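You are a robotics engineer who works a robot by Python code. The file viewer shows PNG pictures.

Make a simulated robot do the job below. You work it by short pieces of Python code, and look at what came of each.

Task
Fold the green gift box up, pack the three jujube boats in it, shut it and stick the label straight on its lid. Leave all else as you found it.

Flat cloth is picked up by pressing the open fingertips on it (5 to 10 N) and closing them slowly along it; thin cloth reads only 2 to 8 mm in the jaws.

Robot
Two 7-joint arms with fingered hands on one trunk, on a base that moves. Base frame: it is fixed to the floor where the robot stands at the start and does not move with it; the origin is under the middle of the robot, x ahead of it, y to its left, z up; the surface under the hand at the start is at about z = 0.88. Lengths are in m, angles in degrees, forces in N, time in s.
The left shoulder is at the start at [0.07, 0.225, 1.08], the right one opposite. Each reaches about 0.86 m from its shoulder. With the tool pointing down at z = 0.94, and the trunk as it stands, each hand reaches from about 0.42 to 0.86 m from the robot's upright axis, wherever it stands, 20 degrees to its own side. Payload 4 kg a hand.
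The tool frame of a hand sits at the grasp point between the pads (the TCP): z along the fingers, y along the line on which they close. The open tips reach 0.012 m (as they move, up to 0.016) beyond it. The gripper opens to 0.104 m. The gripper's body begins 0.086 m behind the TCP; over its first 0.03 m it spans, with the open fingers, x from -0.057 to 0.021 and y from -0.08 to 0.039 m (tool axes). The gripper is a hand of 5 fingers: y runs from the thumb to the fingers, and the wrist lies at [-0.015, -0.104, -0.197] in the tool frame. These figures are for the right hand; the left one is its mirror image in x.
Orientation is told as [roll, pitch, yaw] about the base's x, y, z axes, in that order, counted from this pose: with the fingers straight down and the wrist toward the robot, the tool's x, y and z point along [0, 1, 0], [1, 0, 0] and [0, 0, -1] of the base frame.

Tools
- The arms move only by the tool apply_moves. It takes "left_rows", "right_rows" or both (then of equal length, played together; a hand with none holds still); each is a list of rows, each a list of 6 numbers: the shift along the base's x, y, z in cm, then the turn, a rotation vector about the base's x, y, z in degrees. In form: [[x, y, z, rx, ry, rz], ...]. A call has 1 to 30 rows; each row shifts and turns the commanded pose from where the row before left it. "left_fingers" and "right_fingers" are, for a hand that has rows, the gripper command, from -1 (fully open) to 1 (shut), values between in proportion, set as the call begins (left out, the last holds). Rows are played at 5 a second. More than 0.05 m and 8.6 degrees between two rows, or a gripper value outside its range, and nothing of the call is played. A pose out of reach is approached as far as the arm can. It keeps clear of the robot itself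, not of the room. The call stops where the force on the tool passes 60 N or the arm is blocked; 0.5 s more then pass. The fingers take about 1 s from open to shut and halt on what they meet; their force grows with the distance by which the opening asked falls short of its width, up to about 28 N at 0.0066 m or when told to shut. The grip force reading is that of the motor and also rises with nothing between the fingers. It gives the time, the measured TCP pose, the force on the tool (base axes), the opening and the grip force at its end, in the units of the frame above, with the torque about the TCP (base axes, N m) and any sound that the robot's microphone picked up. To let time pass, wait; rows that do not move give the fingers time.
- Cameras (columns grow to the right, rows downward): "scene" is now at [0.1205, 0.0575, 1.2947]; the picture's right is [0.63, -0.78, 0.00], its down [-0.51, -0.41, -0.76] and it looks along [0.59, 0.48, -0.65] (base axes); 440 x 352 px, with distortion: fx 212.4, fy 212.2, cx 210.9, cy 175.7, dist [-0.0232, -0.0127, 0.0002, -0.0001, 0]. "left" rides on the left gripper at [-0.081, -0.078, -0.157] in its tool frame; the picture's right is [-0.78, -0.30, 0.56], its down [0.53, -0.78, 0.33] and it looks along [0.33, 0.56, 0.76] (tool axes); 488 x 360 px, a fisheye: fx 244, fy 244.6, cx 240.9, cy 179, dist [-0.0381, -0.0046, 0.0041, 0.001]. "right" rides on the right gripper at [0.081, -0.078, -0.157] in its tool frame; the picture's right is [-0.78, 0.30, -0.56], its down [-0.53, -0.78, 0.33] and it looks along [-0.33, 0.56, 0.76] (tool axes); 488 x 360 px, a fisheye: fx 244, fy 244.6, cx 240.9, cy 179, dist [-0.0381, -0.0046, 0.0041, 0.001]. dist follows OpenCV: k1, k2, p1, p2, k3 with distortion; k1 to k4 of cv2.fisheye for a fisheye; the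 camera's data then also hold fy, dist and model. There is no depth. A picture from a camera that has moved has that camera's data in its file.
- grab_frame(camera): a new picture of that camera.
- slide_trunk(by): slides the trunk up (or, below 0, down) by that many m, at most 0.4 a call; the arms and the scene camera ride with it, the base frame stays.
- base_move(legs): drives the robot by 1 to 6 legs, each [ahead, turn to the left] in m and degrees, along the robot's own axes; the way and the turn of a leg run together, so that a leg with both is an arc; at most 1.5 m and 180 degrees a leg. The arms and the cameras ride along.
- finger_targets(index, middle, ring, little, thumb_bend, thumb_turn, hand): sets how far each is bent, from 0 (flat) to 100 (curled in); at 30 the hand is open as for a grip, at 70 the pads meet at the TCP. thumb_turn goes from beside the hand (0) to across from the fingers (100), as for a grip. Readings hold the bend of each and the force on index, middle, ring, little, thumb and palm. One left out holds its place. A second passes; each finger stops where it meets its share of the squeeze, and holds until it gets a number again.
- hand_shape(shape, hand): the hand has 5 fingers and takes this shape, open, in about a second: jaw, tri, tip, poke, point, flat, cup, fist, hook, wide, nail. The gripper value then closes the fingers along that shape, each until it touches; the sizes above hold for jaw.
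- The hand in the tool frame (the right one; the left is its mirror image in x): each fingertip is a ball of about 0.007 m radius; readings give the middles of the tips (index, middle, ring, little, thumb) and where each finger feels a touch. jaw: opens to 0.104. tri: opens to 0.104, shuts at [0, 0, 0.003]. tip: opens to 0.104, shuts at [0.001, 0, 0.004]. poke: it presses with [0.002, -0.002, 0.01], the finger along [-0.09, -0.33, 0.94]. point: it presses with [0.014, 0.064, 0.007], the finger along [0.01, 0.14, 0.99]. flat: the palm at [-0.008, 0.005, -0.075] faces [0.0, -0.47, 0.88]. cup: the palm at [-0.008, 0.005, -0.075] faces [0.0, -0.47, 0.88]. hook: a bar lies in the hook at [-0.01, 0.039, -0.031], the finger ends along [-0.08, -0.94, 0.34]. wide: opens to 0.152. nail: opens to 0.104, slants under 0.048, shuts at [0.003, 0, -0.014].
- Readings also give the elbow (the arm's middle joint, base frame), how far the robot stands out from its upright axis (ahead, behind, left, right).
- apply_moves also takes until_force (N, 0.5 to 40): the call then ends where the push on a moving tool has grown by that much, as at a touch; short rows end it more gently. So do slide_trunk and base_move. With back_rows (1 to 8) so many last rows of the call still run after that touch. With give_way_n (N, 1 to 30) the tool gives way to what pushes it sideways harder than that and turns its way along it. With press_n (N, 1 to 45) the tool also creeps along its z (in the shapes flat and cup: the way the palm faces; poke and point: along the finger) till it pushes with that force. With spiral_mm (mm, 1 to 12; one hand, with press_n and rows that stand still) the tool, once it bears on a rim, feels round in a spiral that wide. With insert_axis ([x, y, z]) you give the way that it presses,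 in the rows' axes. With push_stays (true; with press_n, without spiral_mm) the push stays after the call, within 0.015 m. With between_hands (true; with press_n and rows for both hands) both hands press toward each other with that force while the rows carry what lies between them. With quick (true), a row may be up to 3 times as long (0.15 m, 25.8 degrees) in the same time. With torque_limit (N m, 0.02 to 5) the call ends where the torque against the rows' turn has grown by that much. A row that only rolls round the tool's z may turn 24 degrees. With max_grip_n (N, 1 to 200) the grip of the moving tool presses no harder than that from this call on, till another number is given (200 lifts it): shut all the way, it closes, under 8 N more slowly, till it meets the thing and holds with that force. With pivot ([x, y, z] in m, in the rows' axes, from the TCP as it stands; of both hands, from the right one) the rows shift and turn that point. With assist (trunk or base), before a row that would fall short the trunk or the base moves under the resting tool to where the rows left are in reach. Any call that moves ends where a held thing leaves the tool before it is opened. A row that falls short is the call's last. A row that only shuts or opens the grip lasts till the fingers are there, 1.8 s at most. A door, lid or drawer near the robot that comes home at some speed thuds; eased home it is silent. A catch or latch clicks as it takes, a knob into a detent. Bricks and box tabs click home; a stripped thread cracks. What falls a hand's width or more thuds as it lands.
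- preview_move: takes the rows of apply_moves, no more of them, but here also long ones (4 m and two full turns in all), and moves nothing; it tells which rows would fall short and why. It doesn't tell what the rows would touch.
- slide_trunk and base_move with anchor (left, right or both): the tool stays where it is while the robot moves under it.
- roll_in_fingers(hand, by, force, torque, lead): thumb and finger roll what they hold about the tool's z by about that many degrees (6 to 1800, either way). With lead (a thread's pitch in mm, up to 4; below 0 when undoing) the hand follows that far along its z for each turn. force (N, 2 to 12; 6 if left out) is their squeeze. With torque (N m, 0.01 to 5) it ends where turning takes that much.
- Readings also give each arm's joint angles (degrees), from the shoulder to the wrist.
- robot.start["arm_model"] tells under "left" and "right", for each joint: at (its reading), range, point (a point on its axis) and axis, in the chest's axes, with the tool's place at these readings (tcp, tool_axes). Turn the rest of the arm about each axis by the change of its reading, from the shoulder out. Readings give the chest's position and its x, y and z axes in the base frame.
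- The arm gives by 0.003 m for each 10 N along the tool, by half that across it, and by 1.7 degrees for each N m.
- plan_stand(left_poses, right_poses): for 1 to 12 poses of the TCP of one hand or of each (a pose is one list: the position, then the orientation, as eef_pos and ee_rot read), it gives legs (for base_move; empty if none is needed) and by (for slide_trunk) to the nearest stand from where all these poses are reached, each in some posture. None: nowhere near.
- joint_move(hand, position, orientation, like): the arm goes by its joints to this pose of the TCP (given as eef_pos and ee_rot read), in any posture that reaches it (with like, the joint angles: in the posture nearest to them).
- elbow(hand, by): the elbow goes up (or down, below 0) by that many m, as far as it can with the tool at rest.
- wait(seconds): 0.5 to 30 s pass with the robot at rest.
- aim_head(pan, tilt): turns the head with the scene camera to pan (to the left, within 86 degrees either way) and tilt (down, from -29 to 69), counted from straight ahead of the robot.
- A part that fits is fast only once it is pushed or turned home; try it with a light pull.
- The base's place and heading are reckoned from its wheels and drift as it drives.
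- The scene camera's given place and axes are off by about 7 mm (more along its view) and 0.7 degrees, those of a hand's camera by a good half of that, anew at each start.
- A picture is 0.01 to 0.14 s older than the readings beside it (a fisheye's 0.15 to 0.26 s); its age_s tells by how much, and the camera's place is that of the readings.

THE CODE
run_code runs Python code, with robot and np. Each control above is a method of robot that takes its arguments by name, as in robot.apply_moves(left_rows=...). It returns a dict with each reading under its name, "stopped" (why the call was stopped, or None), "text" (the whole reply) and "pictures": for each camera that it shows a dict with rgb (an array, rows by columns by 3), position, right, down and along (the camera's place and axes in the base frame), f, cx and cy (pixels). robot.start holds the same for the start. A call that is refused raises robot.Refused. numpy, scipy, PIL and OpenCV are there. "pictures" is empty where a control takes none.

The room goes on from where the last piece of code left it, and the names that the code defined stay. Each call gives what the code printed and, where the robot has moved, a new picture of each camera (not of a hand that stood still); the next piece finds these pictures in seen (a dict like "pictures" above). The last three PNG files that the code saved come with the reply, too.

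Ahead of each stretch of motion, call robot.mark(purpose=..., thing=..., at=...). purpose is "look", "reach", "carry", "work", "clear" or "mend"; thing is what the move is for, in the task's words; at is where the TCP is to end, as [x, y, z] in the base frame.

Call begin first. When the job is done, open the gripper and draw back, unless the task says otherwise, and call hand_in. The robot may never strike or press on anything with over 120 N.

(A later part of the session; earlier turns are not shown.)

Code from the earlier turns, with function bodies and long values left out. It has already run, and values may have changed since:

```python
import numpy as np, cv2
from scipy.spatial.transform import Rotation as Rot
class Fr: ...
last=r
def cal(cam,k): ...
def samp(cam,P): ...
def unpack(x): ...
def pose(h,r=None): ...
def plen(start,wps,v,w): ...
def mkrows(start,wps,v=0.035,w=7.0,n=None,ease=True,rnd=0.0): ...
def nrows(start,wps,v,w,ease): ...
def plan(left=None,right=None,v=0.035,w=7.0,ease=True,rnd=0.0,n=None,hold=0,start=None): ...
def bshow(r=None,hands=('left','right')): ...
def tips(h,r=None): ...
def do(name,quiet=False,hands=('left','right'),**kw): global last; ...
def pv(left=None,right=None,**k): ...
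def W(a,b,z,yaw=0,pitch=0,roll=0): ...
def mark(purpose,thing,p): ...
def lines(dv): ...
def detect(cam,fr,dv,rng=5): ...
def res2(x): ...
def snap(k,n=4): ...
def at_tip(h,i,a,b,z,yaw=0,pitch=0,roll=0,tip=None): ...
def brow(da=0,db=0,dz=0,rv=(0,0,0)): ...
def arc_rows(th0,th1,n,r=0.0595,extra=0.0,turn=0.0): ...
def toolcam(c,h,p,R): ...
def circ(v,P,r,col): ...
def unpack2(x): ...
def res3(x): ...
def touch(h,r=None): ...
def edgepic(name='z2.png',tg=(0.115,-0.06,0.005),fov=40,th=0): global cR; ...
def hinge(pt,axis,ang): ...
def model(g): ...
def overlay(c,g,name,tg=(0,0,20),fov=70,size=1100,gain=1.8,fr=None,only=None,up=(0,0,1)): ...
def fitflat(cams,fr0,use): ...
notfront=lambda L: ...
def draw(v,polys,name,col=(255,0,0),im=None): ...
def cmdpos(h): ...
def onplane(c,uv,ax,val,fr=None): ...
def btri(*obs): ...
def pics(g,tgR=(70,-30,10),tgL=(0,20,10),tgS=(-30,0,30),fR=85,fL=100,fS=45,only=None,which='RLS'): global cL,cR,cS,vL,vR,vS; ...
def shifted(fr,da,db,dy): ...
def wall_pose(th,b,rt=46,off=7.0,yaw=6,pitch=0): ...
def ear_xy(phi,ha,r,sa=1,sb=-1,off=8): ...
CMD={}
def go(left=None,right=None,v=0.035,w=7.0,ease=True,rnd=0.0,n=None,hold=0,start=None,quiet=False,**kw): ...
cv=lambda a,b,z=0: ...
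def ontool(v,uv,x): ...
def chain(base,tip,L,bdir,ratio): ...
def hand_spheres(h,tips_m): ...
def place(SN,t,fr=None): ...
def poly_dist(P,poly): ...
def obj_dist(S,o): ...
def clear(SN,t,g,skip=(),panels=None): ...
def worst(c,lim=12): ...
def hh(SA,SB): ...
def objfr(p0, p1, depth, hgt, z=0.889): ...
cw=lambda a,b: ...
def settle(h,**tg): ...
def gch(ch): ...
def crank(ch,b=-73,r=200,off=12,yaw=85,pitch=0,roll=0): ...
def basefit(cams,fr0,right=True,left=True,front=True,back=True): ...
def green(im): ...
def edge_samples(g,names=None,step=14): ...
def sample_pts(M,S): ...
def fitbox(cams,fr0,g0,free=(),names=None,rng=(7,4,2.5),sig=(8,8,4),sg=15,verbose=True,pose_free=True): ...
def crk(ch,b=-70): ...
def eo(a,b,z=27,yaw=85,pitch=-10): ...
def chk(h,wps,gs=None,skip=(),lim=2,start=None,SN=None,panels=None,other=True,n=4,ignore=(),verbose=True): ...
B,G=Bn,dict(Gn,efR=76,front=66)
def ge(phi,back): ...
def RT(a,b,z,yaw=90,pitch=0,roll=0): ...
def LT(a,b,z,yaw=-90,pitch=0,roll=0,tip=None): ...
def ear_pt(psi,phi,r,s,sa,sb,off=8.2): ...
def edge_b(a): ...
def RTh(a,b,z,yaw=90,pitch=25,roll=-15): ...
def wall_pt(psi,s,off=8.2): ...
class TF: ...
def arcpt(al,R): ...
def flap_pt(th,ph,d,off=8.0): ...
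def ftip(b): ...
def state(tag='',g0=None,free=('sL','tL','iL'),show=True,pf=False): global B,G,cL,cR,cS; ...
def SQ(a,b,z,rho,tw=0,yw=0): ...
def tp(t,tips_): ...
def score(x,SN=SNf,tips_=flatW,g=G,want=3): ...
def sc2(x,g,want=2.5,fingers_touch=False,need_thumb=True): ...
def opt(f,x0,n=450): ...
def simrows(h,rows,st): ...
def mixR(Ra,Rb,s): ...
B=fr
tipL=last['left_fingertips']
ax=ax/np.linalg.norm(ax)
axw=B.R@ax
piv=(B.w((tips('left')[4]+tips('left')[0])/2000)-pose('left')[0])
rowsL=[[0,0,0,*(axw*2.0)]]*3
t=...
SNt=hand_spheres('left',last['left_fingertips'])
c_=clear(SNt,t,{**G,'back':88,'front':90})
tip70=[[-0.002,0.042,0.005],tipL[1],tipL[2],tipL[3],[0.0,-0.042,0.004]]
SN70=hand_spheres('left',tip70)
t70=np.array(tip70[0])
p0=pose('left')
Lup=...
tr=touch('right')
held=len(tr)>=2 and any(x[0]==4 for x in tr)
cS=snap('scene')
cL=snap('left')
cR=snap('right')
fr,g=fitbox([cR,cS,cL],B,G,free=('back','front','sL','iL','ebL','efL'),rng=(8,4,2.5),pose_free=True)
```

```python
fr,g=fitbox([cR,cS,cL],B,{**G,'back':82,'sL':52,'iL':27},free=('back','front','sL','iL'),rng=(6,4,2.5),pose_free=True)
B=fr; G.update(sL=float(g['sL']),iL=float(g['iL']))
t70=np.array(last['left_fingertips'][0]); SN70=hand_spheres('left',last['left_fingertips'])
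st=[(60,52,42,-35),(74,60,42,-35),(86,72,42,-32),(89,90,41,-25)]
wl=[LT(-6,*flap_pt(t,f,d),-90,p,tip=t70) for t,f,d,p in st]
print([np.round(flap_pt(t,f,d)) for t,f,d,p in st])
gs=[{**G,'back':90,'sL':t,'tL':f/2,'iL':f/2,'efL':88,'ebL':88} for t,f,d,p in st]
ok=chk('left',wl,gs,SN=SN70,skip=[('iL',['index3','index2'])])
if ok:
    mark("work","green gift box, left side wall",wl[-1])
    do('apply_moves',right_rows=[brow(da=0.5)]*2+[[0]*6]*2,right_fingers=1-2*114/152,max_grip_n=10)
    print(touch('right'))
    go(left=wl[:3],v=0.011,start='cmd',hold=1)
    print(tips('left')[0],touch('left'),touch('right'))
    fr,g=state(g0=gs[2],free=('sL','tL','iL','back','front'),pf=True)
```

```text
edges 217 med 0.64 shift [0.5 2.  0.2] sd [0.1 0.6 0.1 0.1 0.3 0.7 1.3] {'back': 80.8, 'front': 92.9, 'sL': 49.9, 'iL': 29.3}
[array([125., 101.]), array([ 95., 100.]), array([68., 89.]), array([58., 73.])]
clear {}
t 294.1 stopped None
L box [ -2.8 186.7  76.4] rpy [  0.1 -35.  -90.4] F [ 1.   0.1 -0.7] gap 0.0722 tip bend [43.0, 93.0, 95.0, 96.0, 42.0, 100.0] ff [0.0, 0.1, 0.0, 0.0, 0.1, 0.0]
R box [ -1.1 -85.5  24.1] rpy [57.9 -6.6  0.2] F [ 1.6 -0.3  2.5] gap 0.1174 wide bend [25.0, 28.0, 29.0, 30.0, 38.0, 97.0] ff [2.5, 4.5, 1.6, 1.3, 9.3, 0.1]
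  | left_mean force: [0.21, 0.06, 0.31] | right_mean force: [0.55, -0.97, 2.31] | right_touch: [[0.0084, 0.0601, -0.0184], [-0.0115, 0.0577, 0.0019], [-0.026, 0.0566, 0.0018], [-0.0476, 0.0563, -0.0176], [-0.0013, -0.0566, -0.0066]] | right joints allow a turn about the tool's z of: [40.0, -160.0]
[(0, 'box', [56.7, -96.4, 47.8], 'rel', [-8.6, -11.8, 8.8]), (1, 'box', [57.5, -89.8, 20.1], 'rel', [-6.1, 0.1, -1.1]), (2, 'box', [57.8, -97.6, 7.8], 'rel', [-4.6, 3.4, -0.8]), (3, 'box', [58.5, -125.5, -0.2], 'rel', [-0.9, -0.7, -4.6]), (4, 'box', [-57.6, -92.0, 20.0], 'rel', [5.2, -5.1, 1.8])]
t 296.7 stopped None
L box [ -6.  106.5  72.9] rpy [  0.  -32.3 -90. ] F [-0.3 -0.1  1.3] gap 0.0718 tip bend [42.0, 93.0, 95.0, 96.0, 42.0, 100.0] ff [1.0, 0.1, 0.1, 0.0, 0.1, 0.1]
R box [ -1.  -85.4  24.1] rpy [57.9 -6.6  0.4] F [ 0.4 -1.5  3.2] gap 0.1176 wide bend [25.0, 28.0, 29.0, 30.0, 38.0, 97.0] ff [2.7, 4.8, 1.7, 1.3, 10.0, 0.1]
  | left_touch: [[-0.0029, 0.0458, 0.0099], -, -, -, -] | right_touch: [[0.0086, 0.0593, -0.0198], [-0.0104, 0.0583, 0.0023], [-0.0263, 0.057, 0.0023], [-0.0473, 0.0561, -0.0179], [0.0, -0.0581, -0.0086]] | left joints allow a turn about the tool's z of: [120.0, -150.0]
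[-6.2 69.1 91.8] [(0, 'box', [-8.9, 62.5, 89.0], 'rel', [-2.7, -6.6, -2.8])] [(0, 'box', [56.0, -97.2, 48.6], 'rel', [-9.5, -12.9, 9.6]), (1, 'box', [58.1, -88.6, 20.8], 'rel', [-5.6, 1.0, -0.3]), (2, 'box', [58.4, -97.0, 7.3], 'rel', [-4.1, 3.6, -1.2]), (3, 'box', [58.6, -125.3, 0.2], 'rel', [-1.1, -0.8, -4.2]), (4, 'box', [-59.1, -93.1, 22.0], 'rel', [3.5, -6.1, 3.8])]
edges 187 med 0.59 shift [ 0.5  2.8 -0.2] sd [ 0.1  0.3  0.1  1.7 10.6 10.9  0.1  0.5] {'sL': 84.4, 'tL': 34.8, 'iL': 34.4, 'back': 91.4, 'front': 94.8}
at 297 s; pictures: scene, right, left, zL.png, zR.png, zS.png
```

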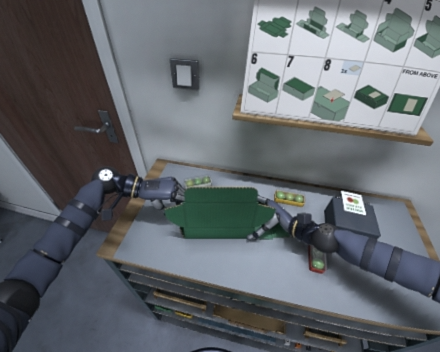

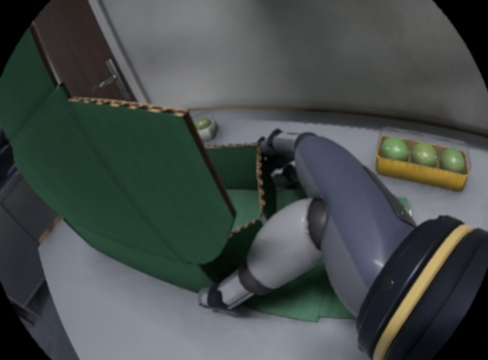

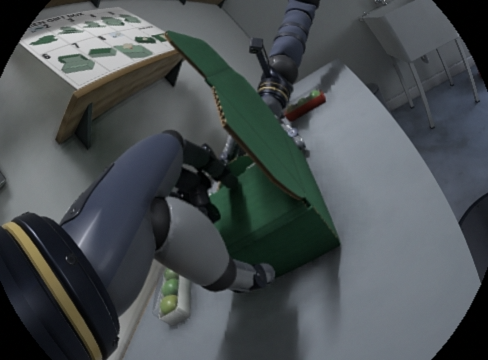

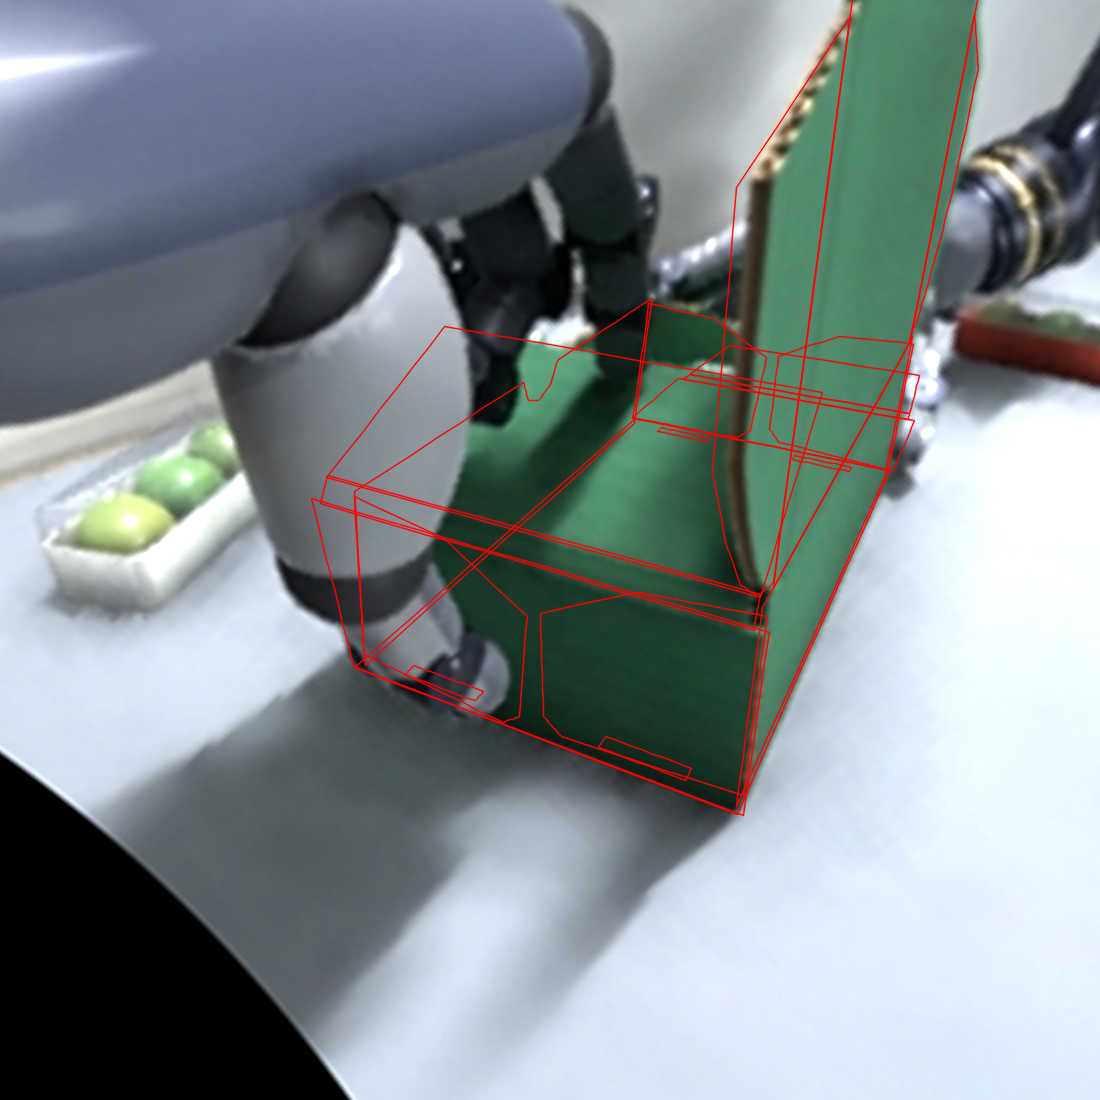

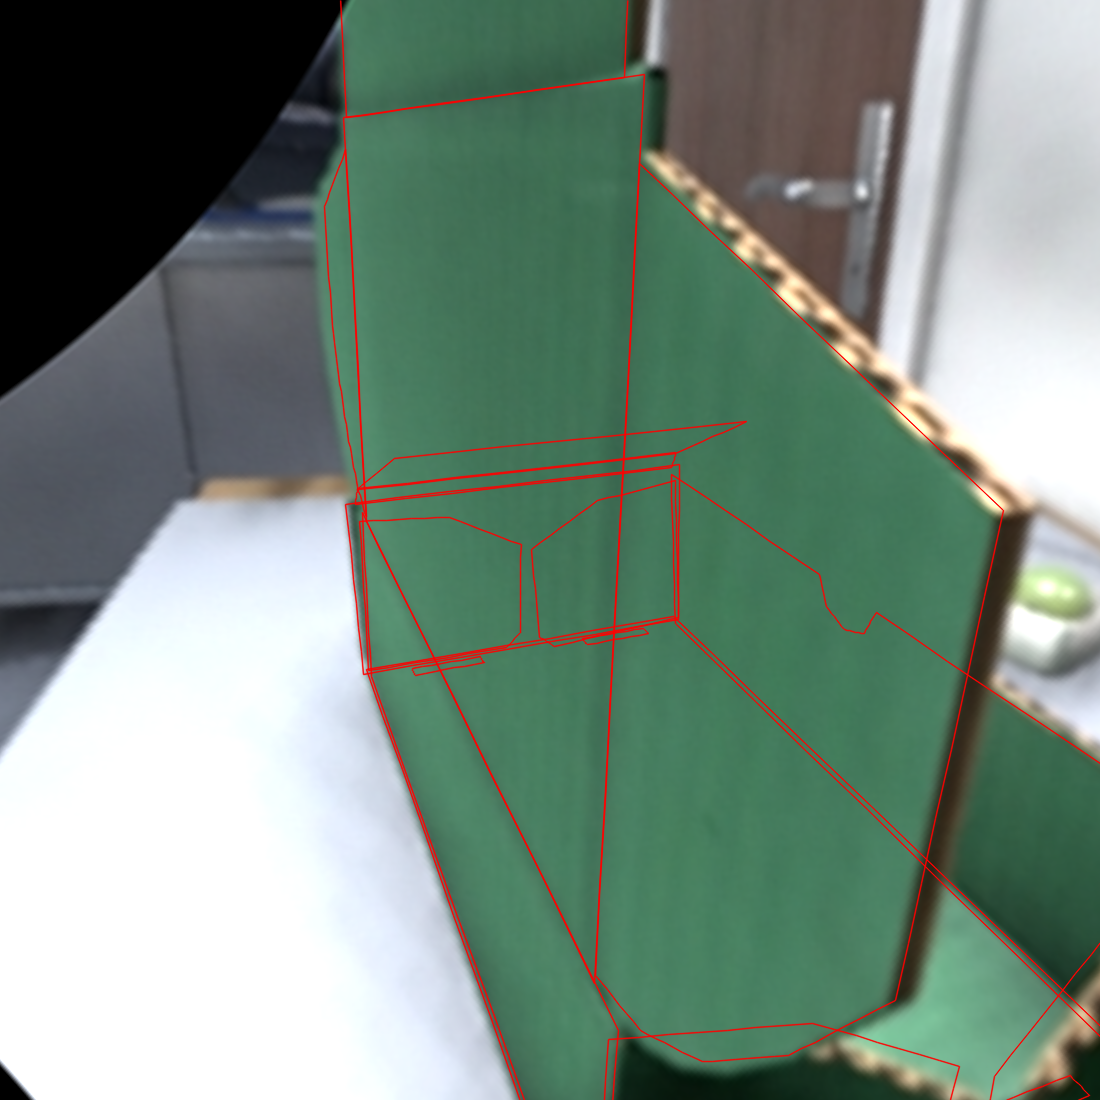

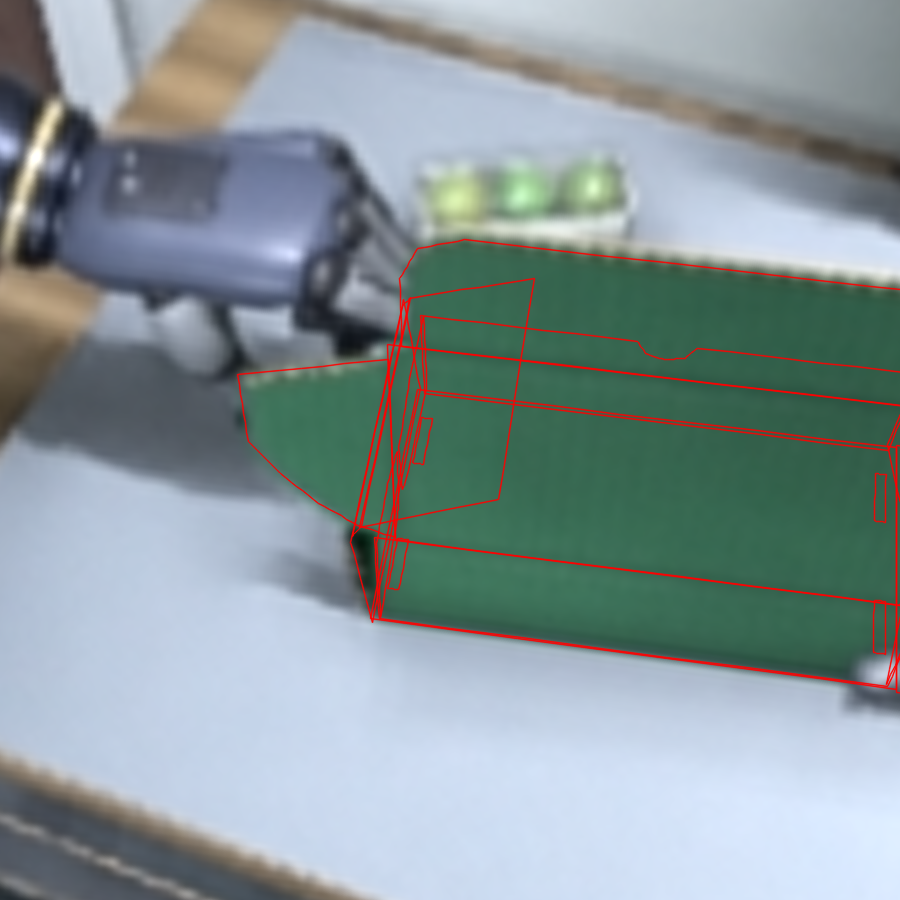

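```python
B=fr; G.update(sL=84,tL=35,iL=35,back=91,front=94,efL=86,ebL=86)
do('apply_moves',right_rows=[brow(da=1.5,dz=-0.5),brow(da=1.5,dz=-0.5)]+[[0]*6]*3,right_fingers=1-2*123/152)
print(touch('right'))
fr,g=state(g0={**G,'back':87,'front':90},free=('sL','tL','iL','back','front'),pf=True)
```

```text
t 298.2 stopped None
L box [ -7.  104.   72.7] rpy [ -0.  -32.2 -89.8] F [-0.2 -0.4  1.5] gap 0.0707 tip bend [43.0, 93.0, 95.0, 96.0, 42.0, 100.0] ff [0.8, 0.0, 0.1, 0.1, 0.0, 0.0]
R box [  2.4 -88.   23. ] rpy [58.1 -6.6  0.6] F [-1.2  0.9 -0.4] gap 0.1239 wide bend [23.0, 27.0, 28.0, 26.0, 6.0, 97.0] ff [0.8, 0.0, 0.0, 0.4, 1.7, 0.1]
  | left_mean force: [0.14, 0.03, 0.62] | left_touch: [[-0.0025, 0.0462, 0.0114], -, -, -, -] | right_mean force: [-1.01, -0.45, 0.91] | right_touch: [[0.0098, 0.0618, -0.0211], -, -, [-0.0473, 0.0546, -0.0211], [0.0001, -0.0581, -0.009]] | right joints allow a turn about the tool's z of: [40.0, -160.0]
[(0, 'box', [61.7, -100.1, 49.4], 'rel', [-10.2, -11.6, 10.4]), (3, 'box', [60.4, -130.3, 0.5], 'rel', [-5.0, -2.8, -4.8]), (4, 'box', [-55.8, -96.2, 21.1], 'rel', [6.5, -5.2, 4.3])]
edges 185 med 0.64 shift [1.  0.4 0.6] sd [ 0.1  0.2  0.1  1.  11.4 11.5  0.1  0.6] {'sL': 83.7, 'tL': 30.4, 'iL': 39.8, 'back': 90.4, 'front': 89.5}
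at 298 s; pictures: scene, right, zL.png, zR.png, zS.png
```

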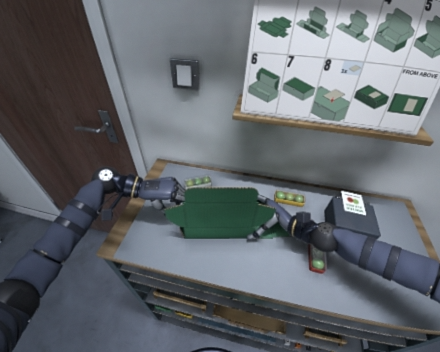

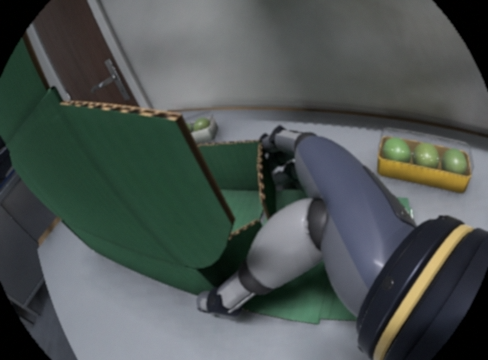

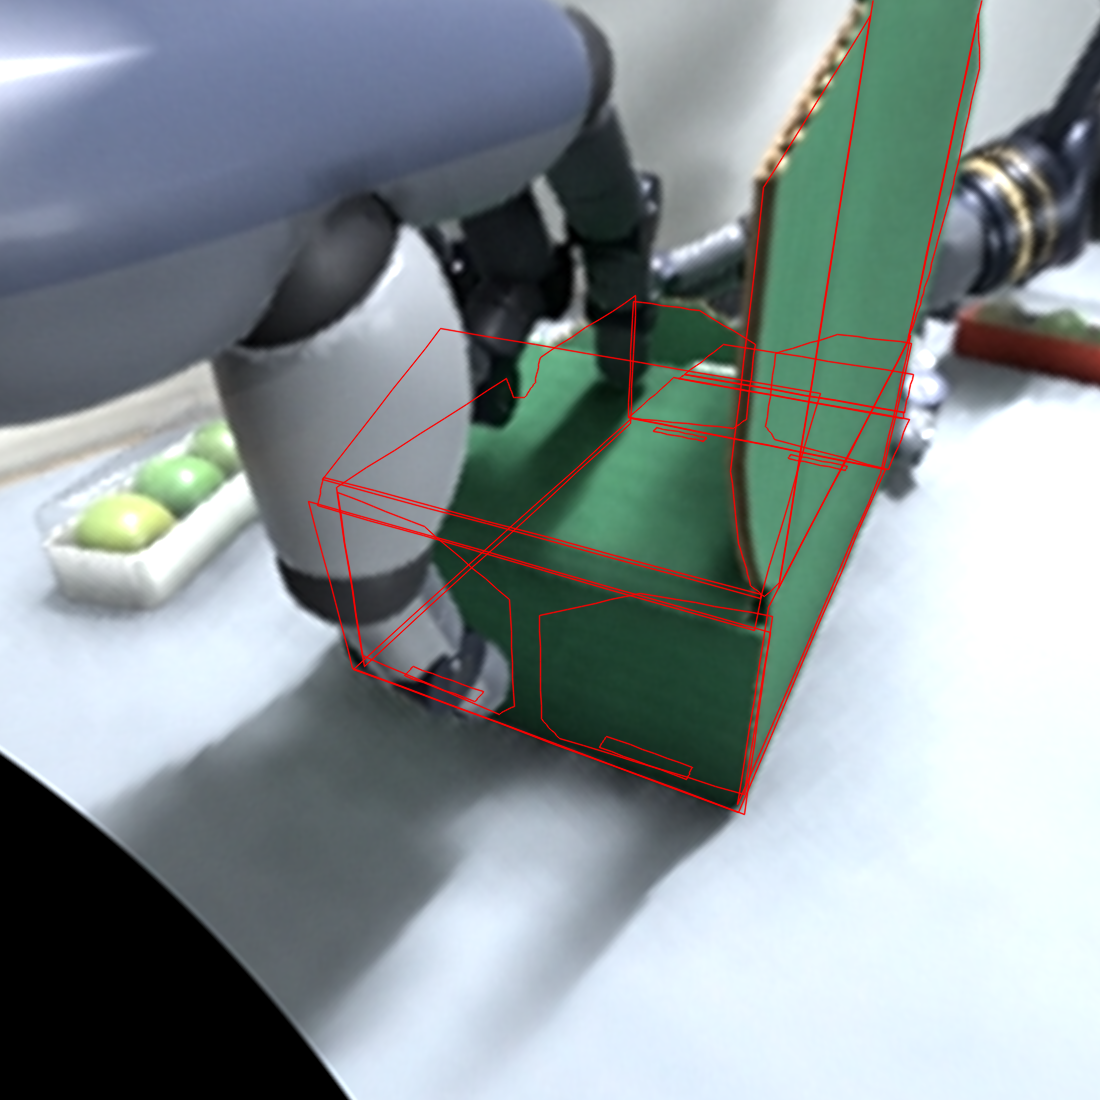

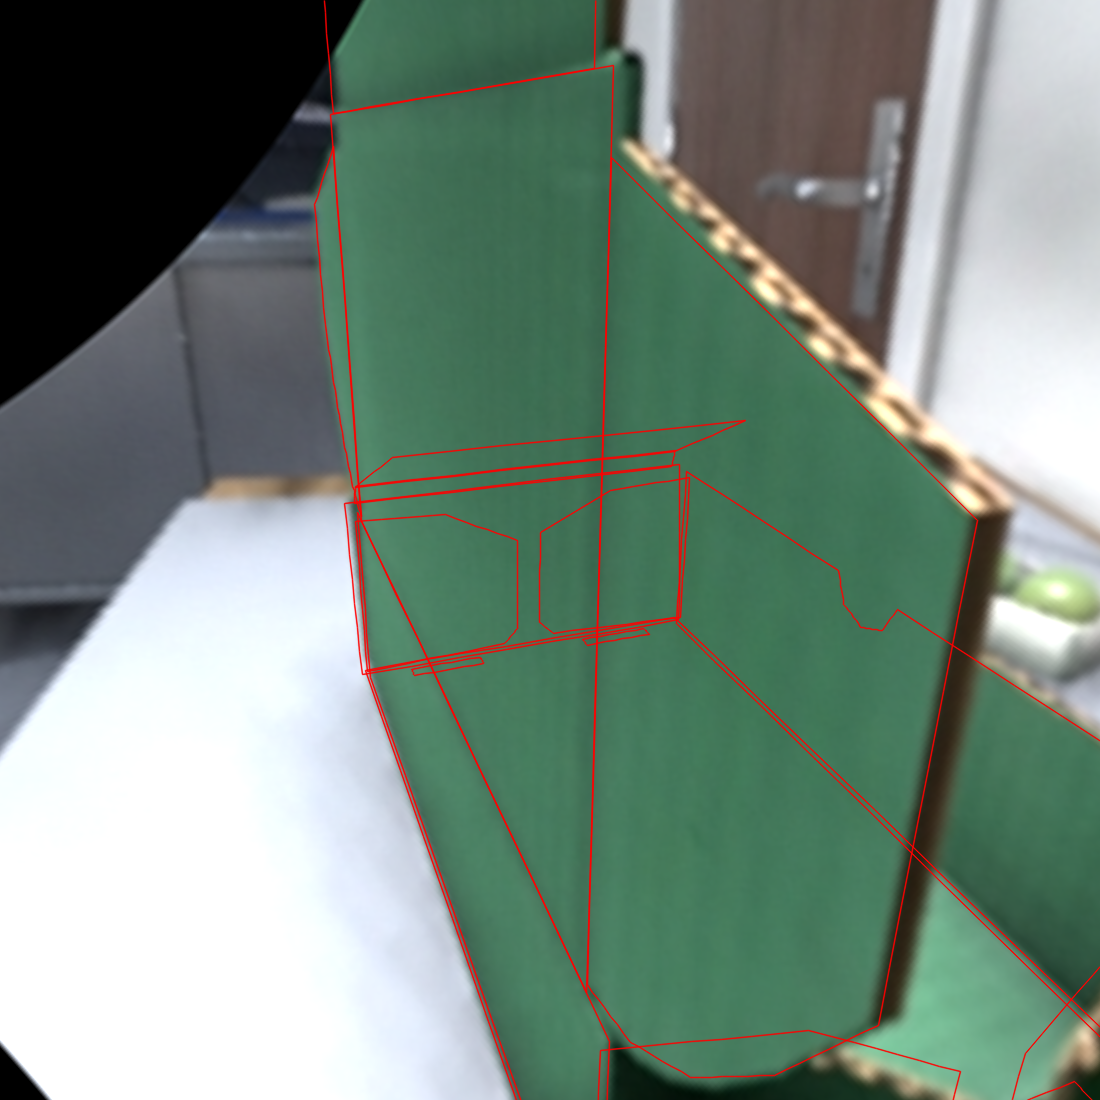

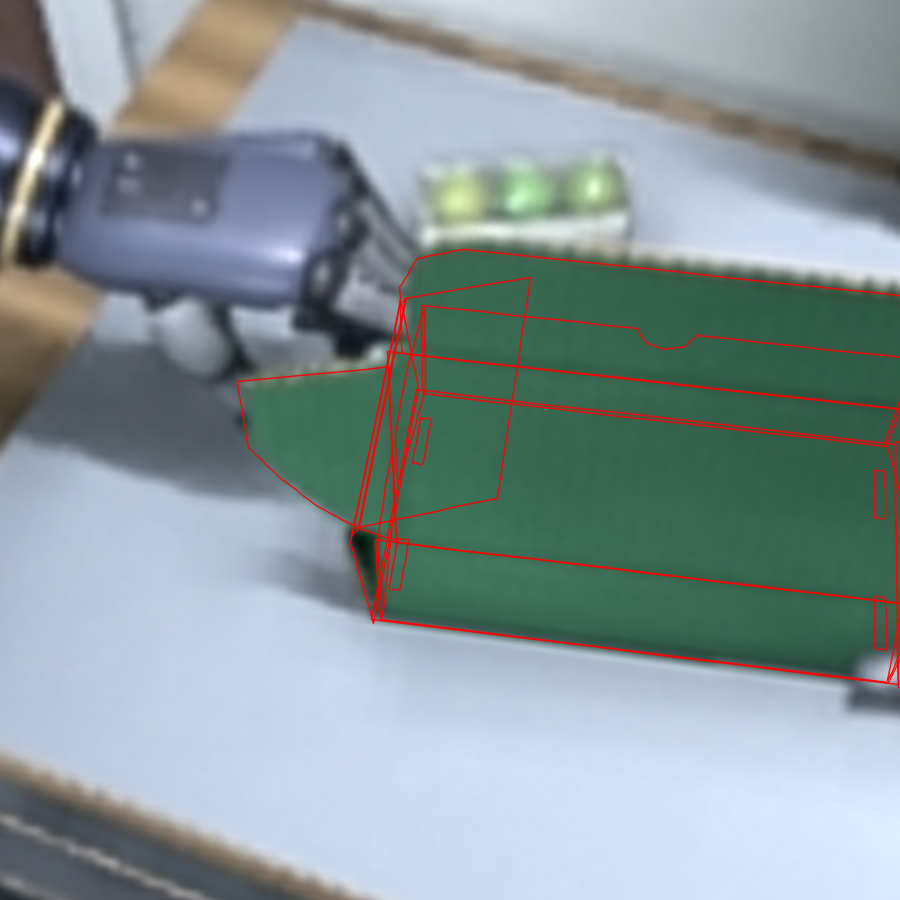

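```python
B=fr; G.update(back=90,front=89.5)
st=[(87,90,41,-24),(88,110,41,-13),(88,128,41,-4)]
wl=[LT(-8,*flap_pt(t,f,d),-90,p,tip=t70) for t,f,d,p in st]
print([np.round(flap_pt(t,f,d)) for t,f,d,p in st])
gs=[{**G,'sL':t,'tL':f/2,'iL':f/2,'efL':88,'ebL':88} for t,f,d,p in st]
for p_,g_ in zip(wl,gs): print(np.round(B.l(p_[0])*1000),worst(clear(SN70,p_,g_),12))
ok=chk('left',wl,gs,SN=SN70,skip=[('iL',['index3','index2'])],lim=0)
if ok:
    go(left=wl,v=0.008,w=4,start='cmd',hold=1)
    print(tips('left'),touch('left'),touch('right'))
    fr,g=state(g0=gs[2],free=('sL','tL','iL','back','front'),pf=True)
```

```text
[array([61., 75.]), array([58., 59.]), array([61., 45.])]
[ -8. 101.  62.] {'iL': (2.5, 'index3')}
[ -8. 100.  53.] {'iL': (2.5, 'index3')}
[ -8. 103.  46.] {'iL': (2.3, 'index3'), 'tL': (8.9, 'middle2'), 'sL': (11.7, 'middle2')}
clear {'iL': (8.7, 'middle2', 2), 'tL': (8.9, 'middle2', 2), 'sL': (11.7, 'middle2', 2)}
t 300.7 stopped None
L box [ -7.  101.7  49.6] rpy [  0.2  -4.2 -90.2] F [-0.5 -0.3  1.1] gap 0.0714 tip bend [43.0, 93.0, 95.0, 96.0, 42.0, 100.0] ff [1.5, 0.0, 0.0, 0.1, 0.0, 0.0]
R box [  0.3 -88.6  22.8] rpy [58.1 -6.5 -0.1] F [0.4 0.4 0.4] gap 0.1246 wide bend [25.0, 27.0, 28.0, 26.0, 7.0, 98.0] ff [0.8, 0.2, 0.0, 0.1, 1.5, 0.0]
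  | left_touch: [[-0.0005, 0.0382, 0.0089], -, -, -, -] | right_touch: [[0.0106, 0.0623, -0.0202], -, -, -, [-0.0007, -0.0592, -0.0104]] | left joints allow a turn about the tool's z of: [140.0, -140.0]
[[ -6.9  60.   48.9]
 [  2.  109.1  96.4]
 [ 18.1 112.9 104.6]
 [ 28.8 113.9 110.5]
 [ -6.9 144.7  43.9]] [(0, 'box', [-7.6, 63.0, 43.5], 'rel', [-0.7, 3.0, -5.3])] [(0, 'box', [60.0, -100.2, 49.4], 'rel', [-9.3, -10.8, 10.7]), (4, 'box', [-59.0, -97.7, 21.0], 'rel', [4.8, -7.5, 4.1])]
edges 197 med 0.59 shift [ 0.9 -0.8  0.2] sd [ 0.1  0.2  0.1  1.2 15.3 15.9  0.1  0.5] {'sL': 85.6, 'tL': 128.4, 'iL': 67.8, 'back': 89.3, 'front': 90.5}
at 301 s; pictures: scene, left, zL.png, zR.png, zS.png
```

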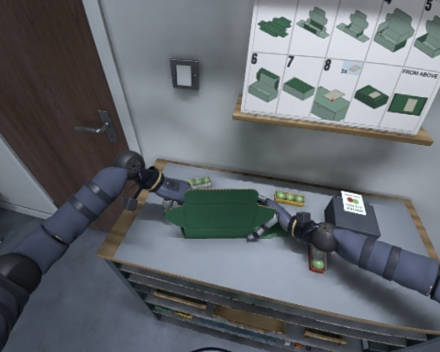

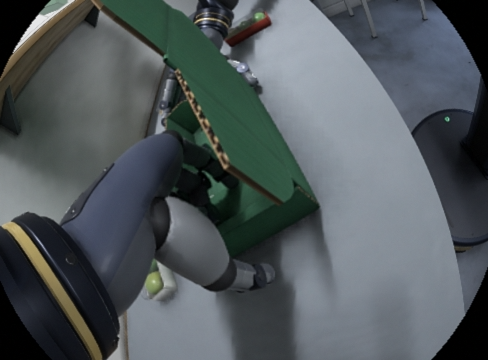

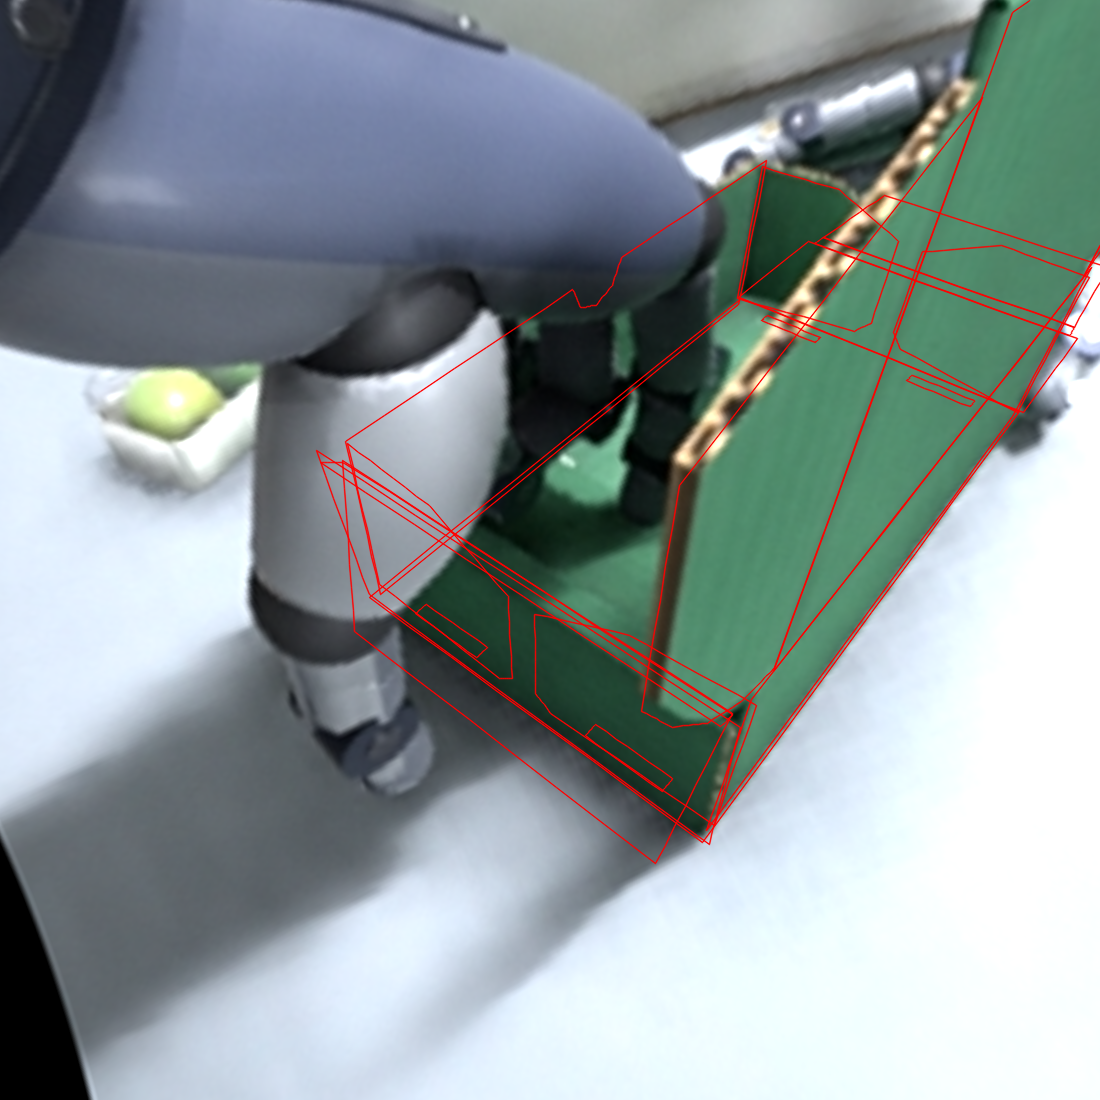

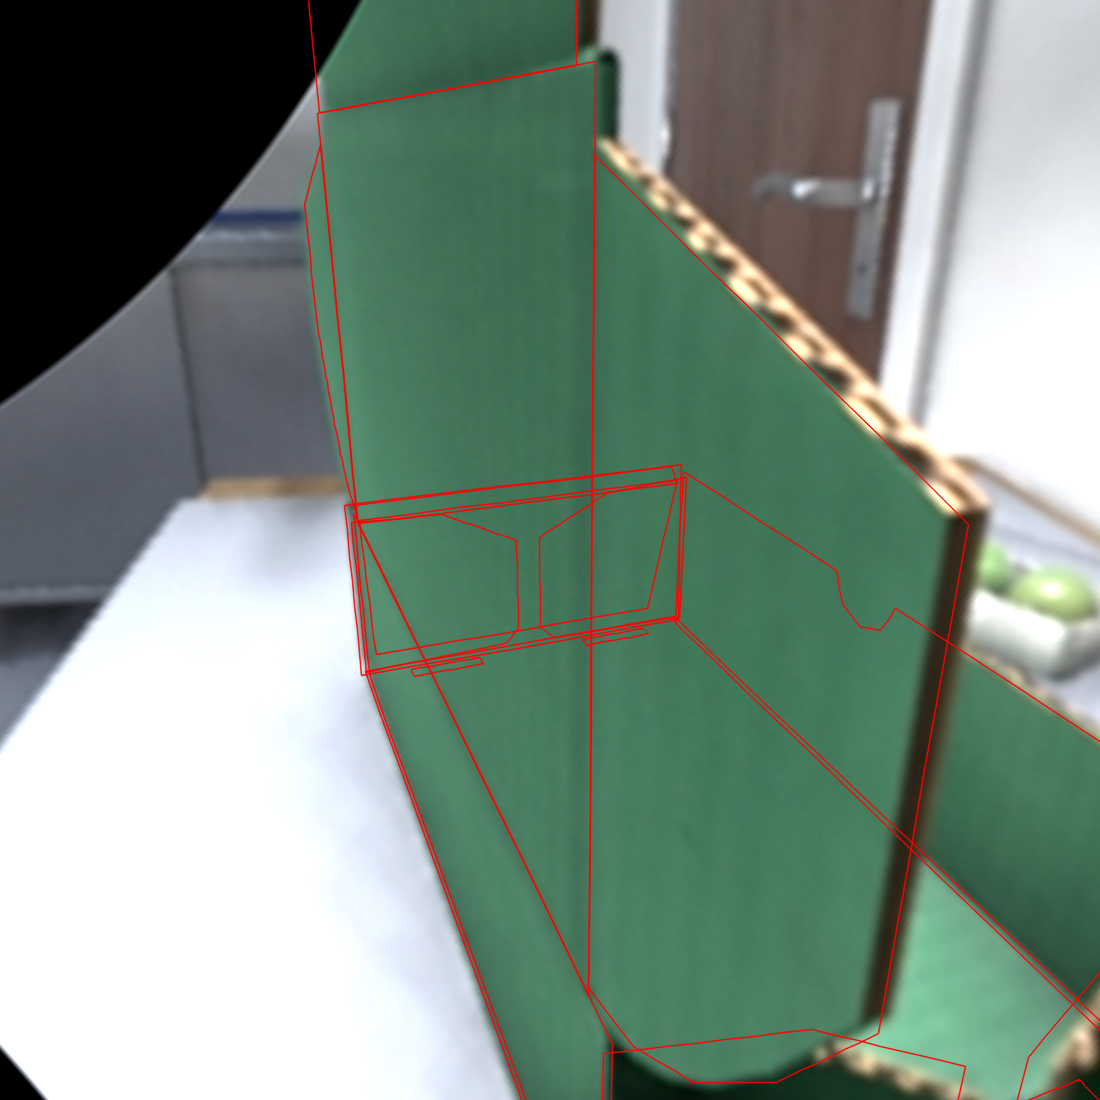

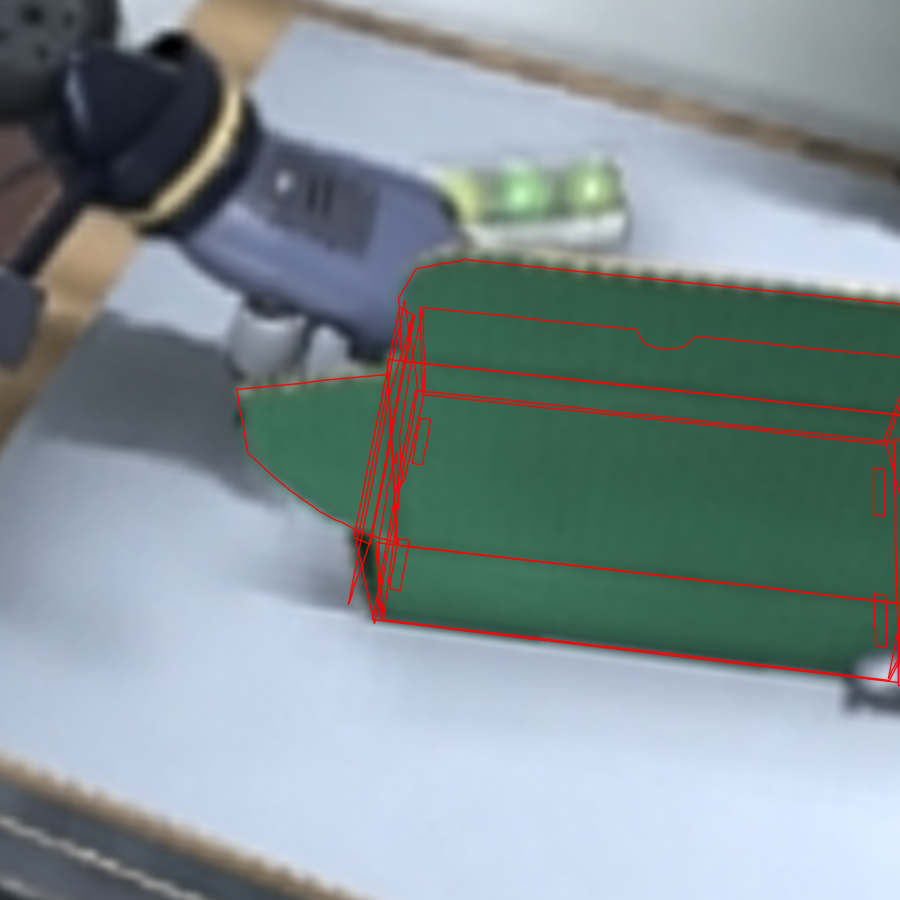

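```python
G.update(sL=86,tL=61,iL=61)
cS=snap('scene'); cL=snap('left'); cR=snap('right')
overlay(cL,G,'zL.png',tg=(0,90,50),fov=65); overlay(cR,G,'zR.png',tg=(0,80,45),fov=60); overlay(cS,G,'zS.png',tg=(0,0,40),fov=50,gain=1.4,size=1000)
print(tips('left')); print(tips('right')); print(last['text'][:2500])
```

```text
[[ -6.9  60.   48.9]
 [  2.  109.1  96.4]
 [ 18.1 112.9 104.6]
 [ 28.8 113.9 110.5]
 [ -6.9 144.7  43.9]]
[[  69.3  -89.5   38.7]
 [  66.8  -94.8   20.5]
 [  65.5 -105.3    7. ]
 [  63.8 -129.4    5.2]
 [ -63.8  -90.2   16.9]]
t: 300.7
left_eef_pos: [0.5109, 0.4711, 0.9413]
left_ee_rot: [0.2, -4.2, -71.8]
left_ft_force: [-0.4, -0.4, 1.1]
left_torque: [-0.02, -0.01, -0.07]
left_finger_gap: 0.0714
left_gripper_force: 0.0
left_shape: tip
left_bend: [43.0, 93.0, 95.0, 96.0, 42.0, 100.0]
left_finger forces: [1.5, 0.0, 0.0, 0.1, 0.0, 0.0]
left_fingertips: [[0.0002, 0.0416, 0.0038], [0.0092, -0.0039, -0.0472], [0.0253, -0.0072, -0.0556], [0.036, -0.0078, -0.0615], [0.0, -0.0433, 0.0025]]
left_touch: [[-0.0005, 0.0382, 0.0089], -, -, -, -]
left_joint angles: [42.0, 29.7, -43.2, 89.8, 80.3, -77.2, -51.6]
left_elbow: [0.1953, 0.6788, 1.0685]
right_eef_pos: [0.5779, 0.2928, 0.9145]
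right_ee_rot: [58.1, -6.5, 18.3]
right_ft_force: [0.3, 0.5, 0.4]
right_torque: [-0.03, 0.01, -0.01]
right_finger_gap: 0.1246
right_gripper_force: 0.0
right_shape: wide
right_bend: [25.0, 27.0, 28.0, 26.0, 7.0, 98.0]
right_finger forces: [0.8, 0.2, 0.0, 0.1, 1.5, 0.0]
right_fingertips: [[0.0064, 0.0703, -0.0049], [-0.0115, 0.0658, 0.0], [-0.0284, 0.063, -0.0019], [-0.0425, 0.0611, -0.0215], [0.0003, -0.0644, -0.0022]]
right_touch: [[0.0106, 0.0623, -0.0202], -, -, -, [-0.0007, -0.0592, -0.0104]]
right_joint angles: [37.1, 53.6, -72.1, 98.5, 139.9, -0.7, -20.4]
right_elbow: [0.3853, -0.1601, 1.1142]
left joints allow a turn about the tool's z of: [140.0, -140.0]
trunk travel left (down, up): [-0.774, 0.166]
robot x, y, heading: [0.0491, 0.2364, 17.9]
stands out: [0.606, 0.27, 0.457, 0.554]
chest position: [0.0467, 0.2358, 1.2777]
chest axes: [[0.9529, 0.3033, 0.0001], [-0.3033, 0.9529, 0.0001], [-0.0001, -0.0001, 1.0]]
head pan, tilt: [0.1, 44.0]
at 301 s; pictures: zL.png, zR.png, zS.png
```

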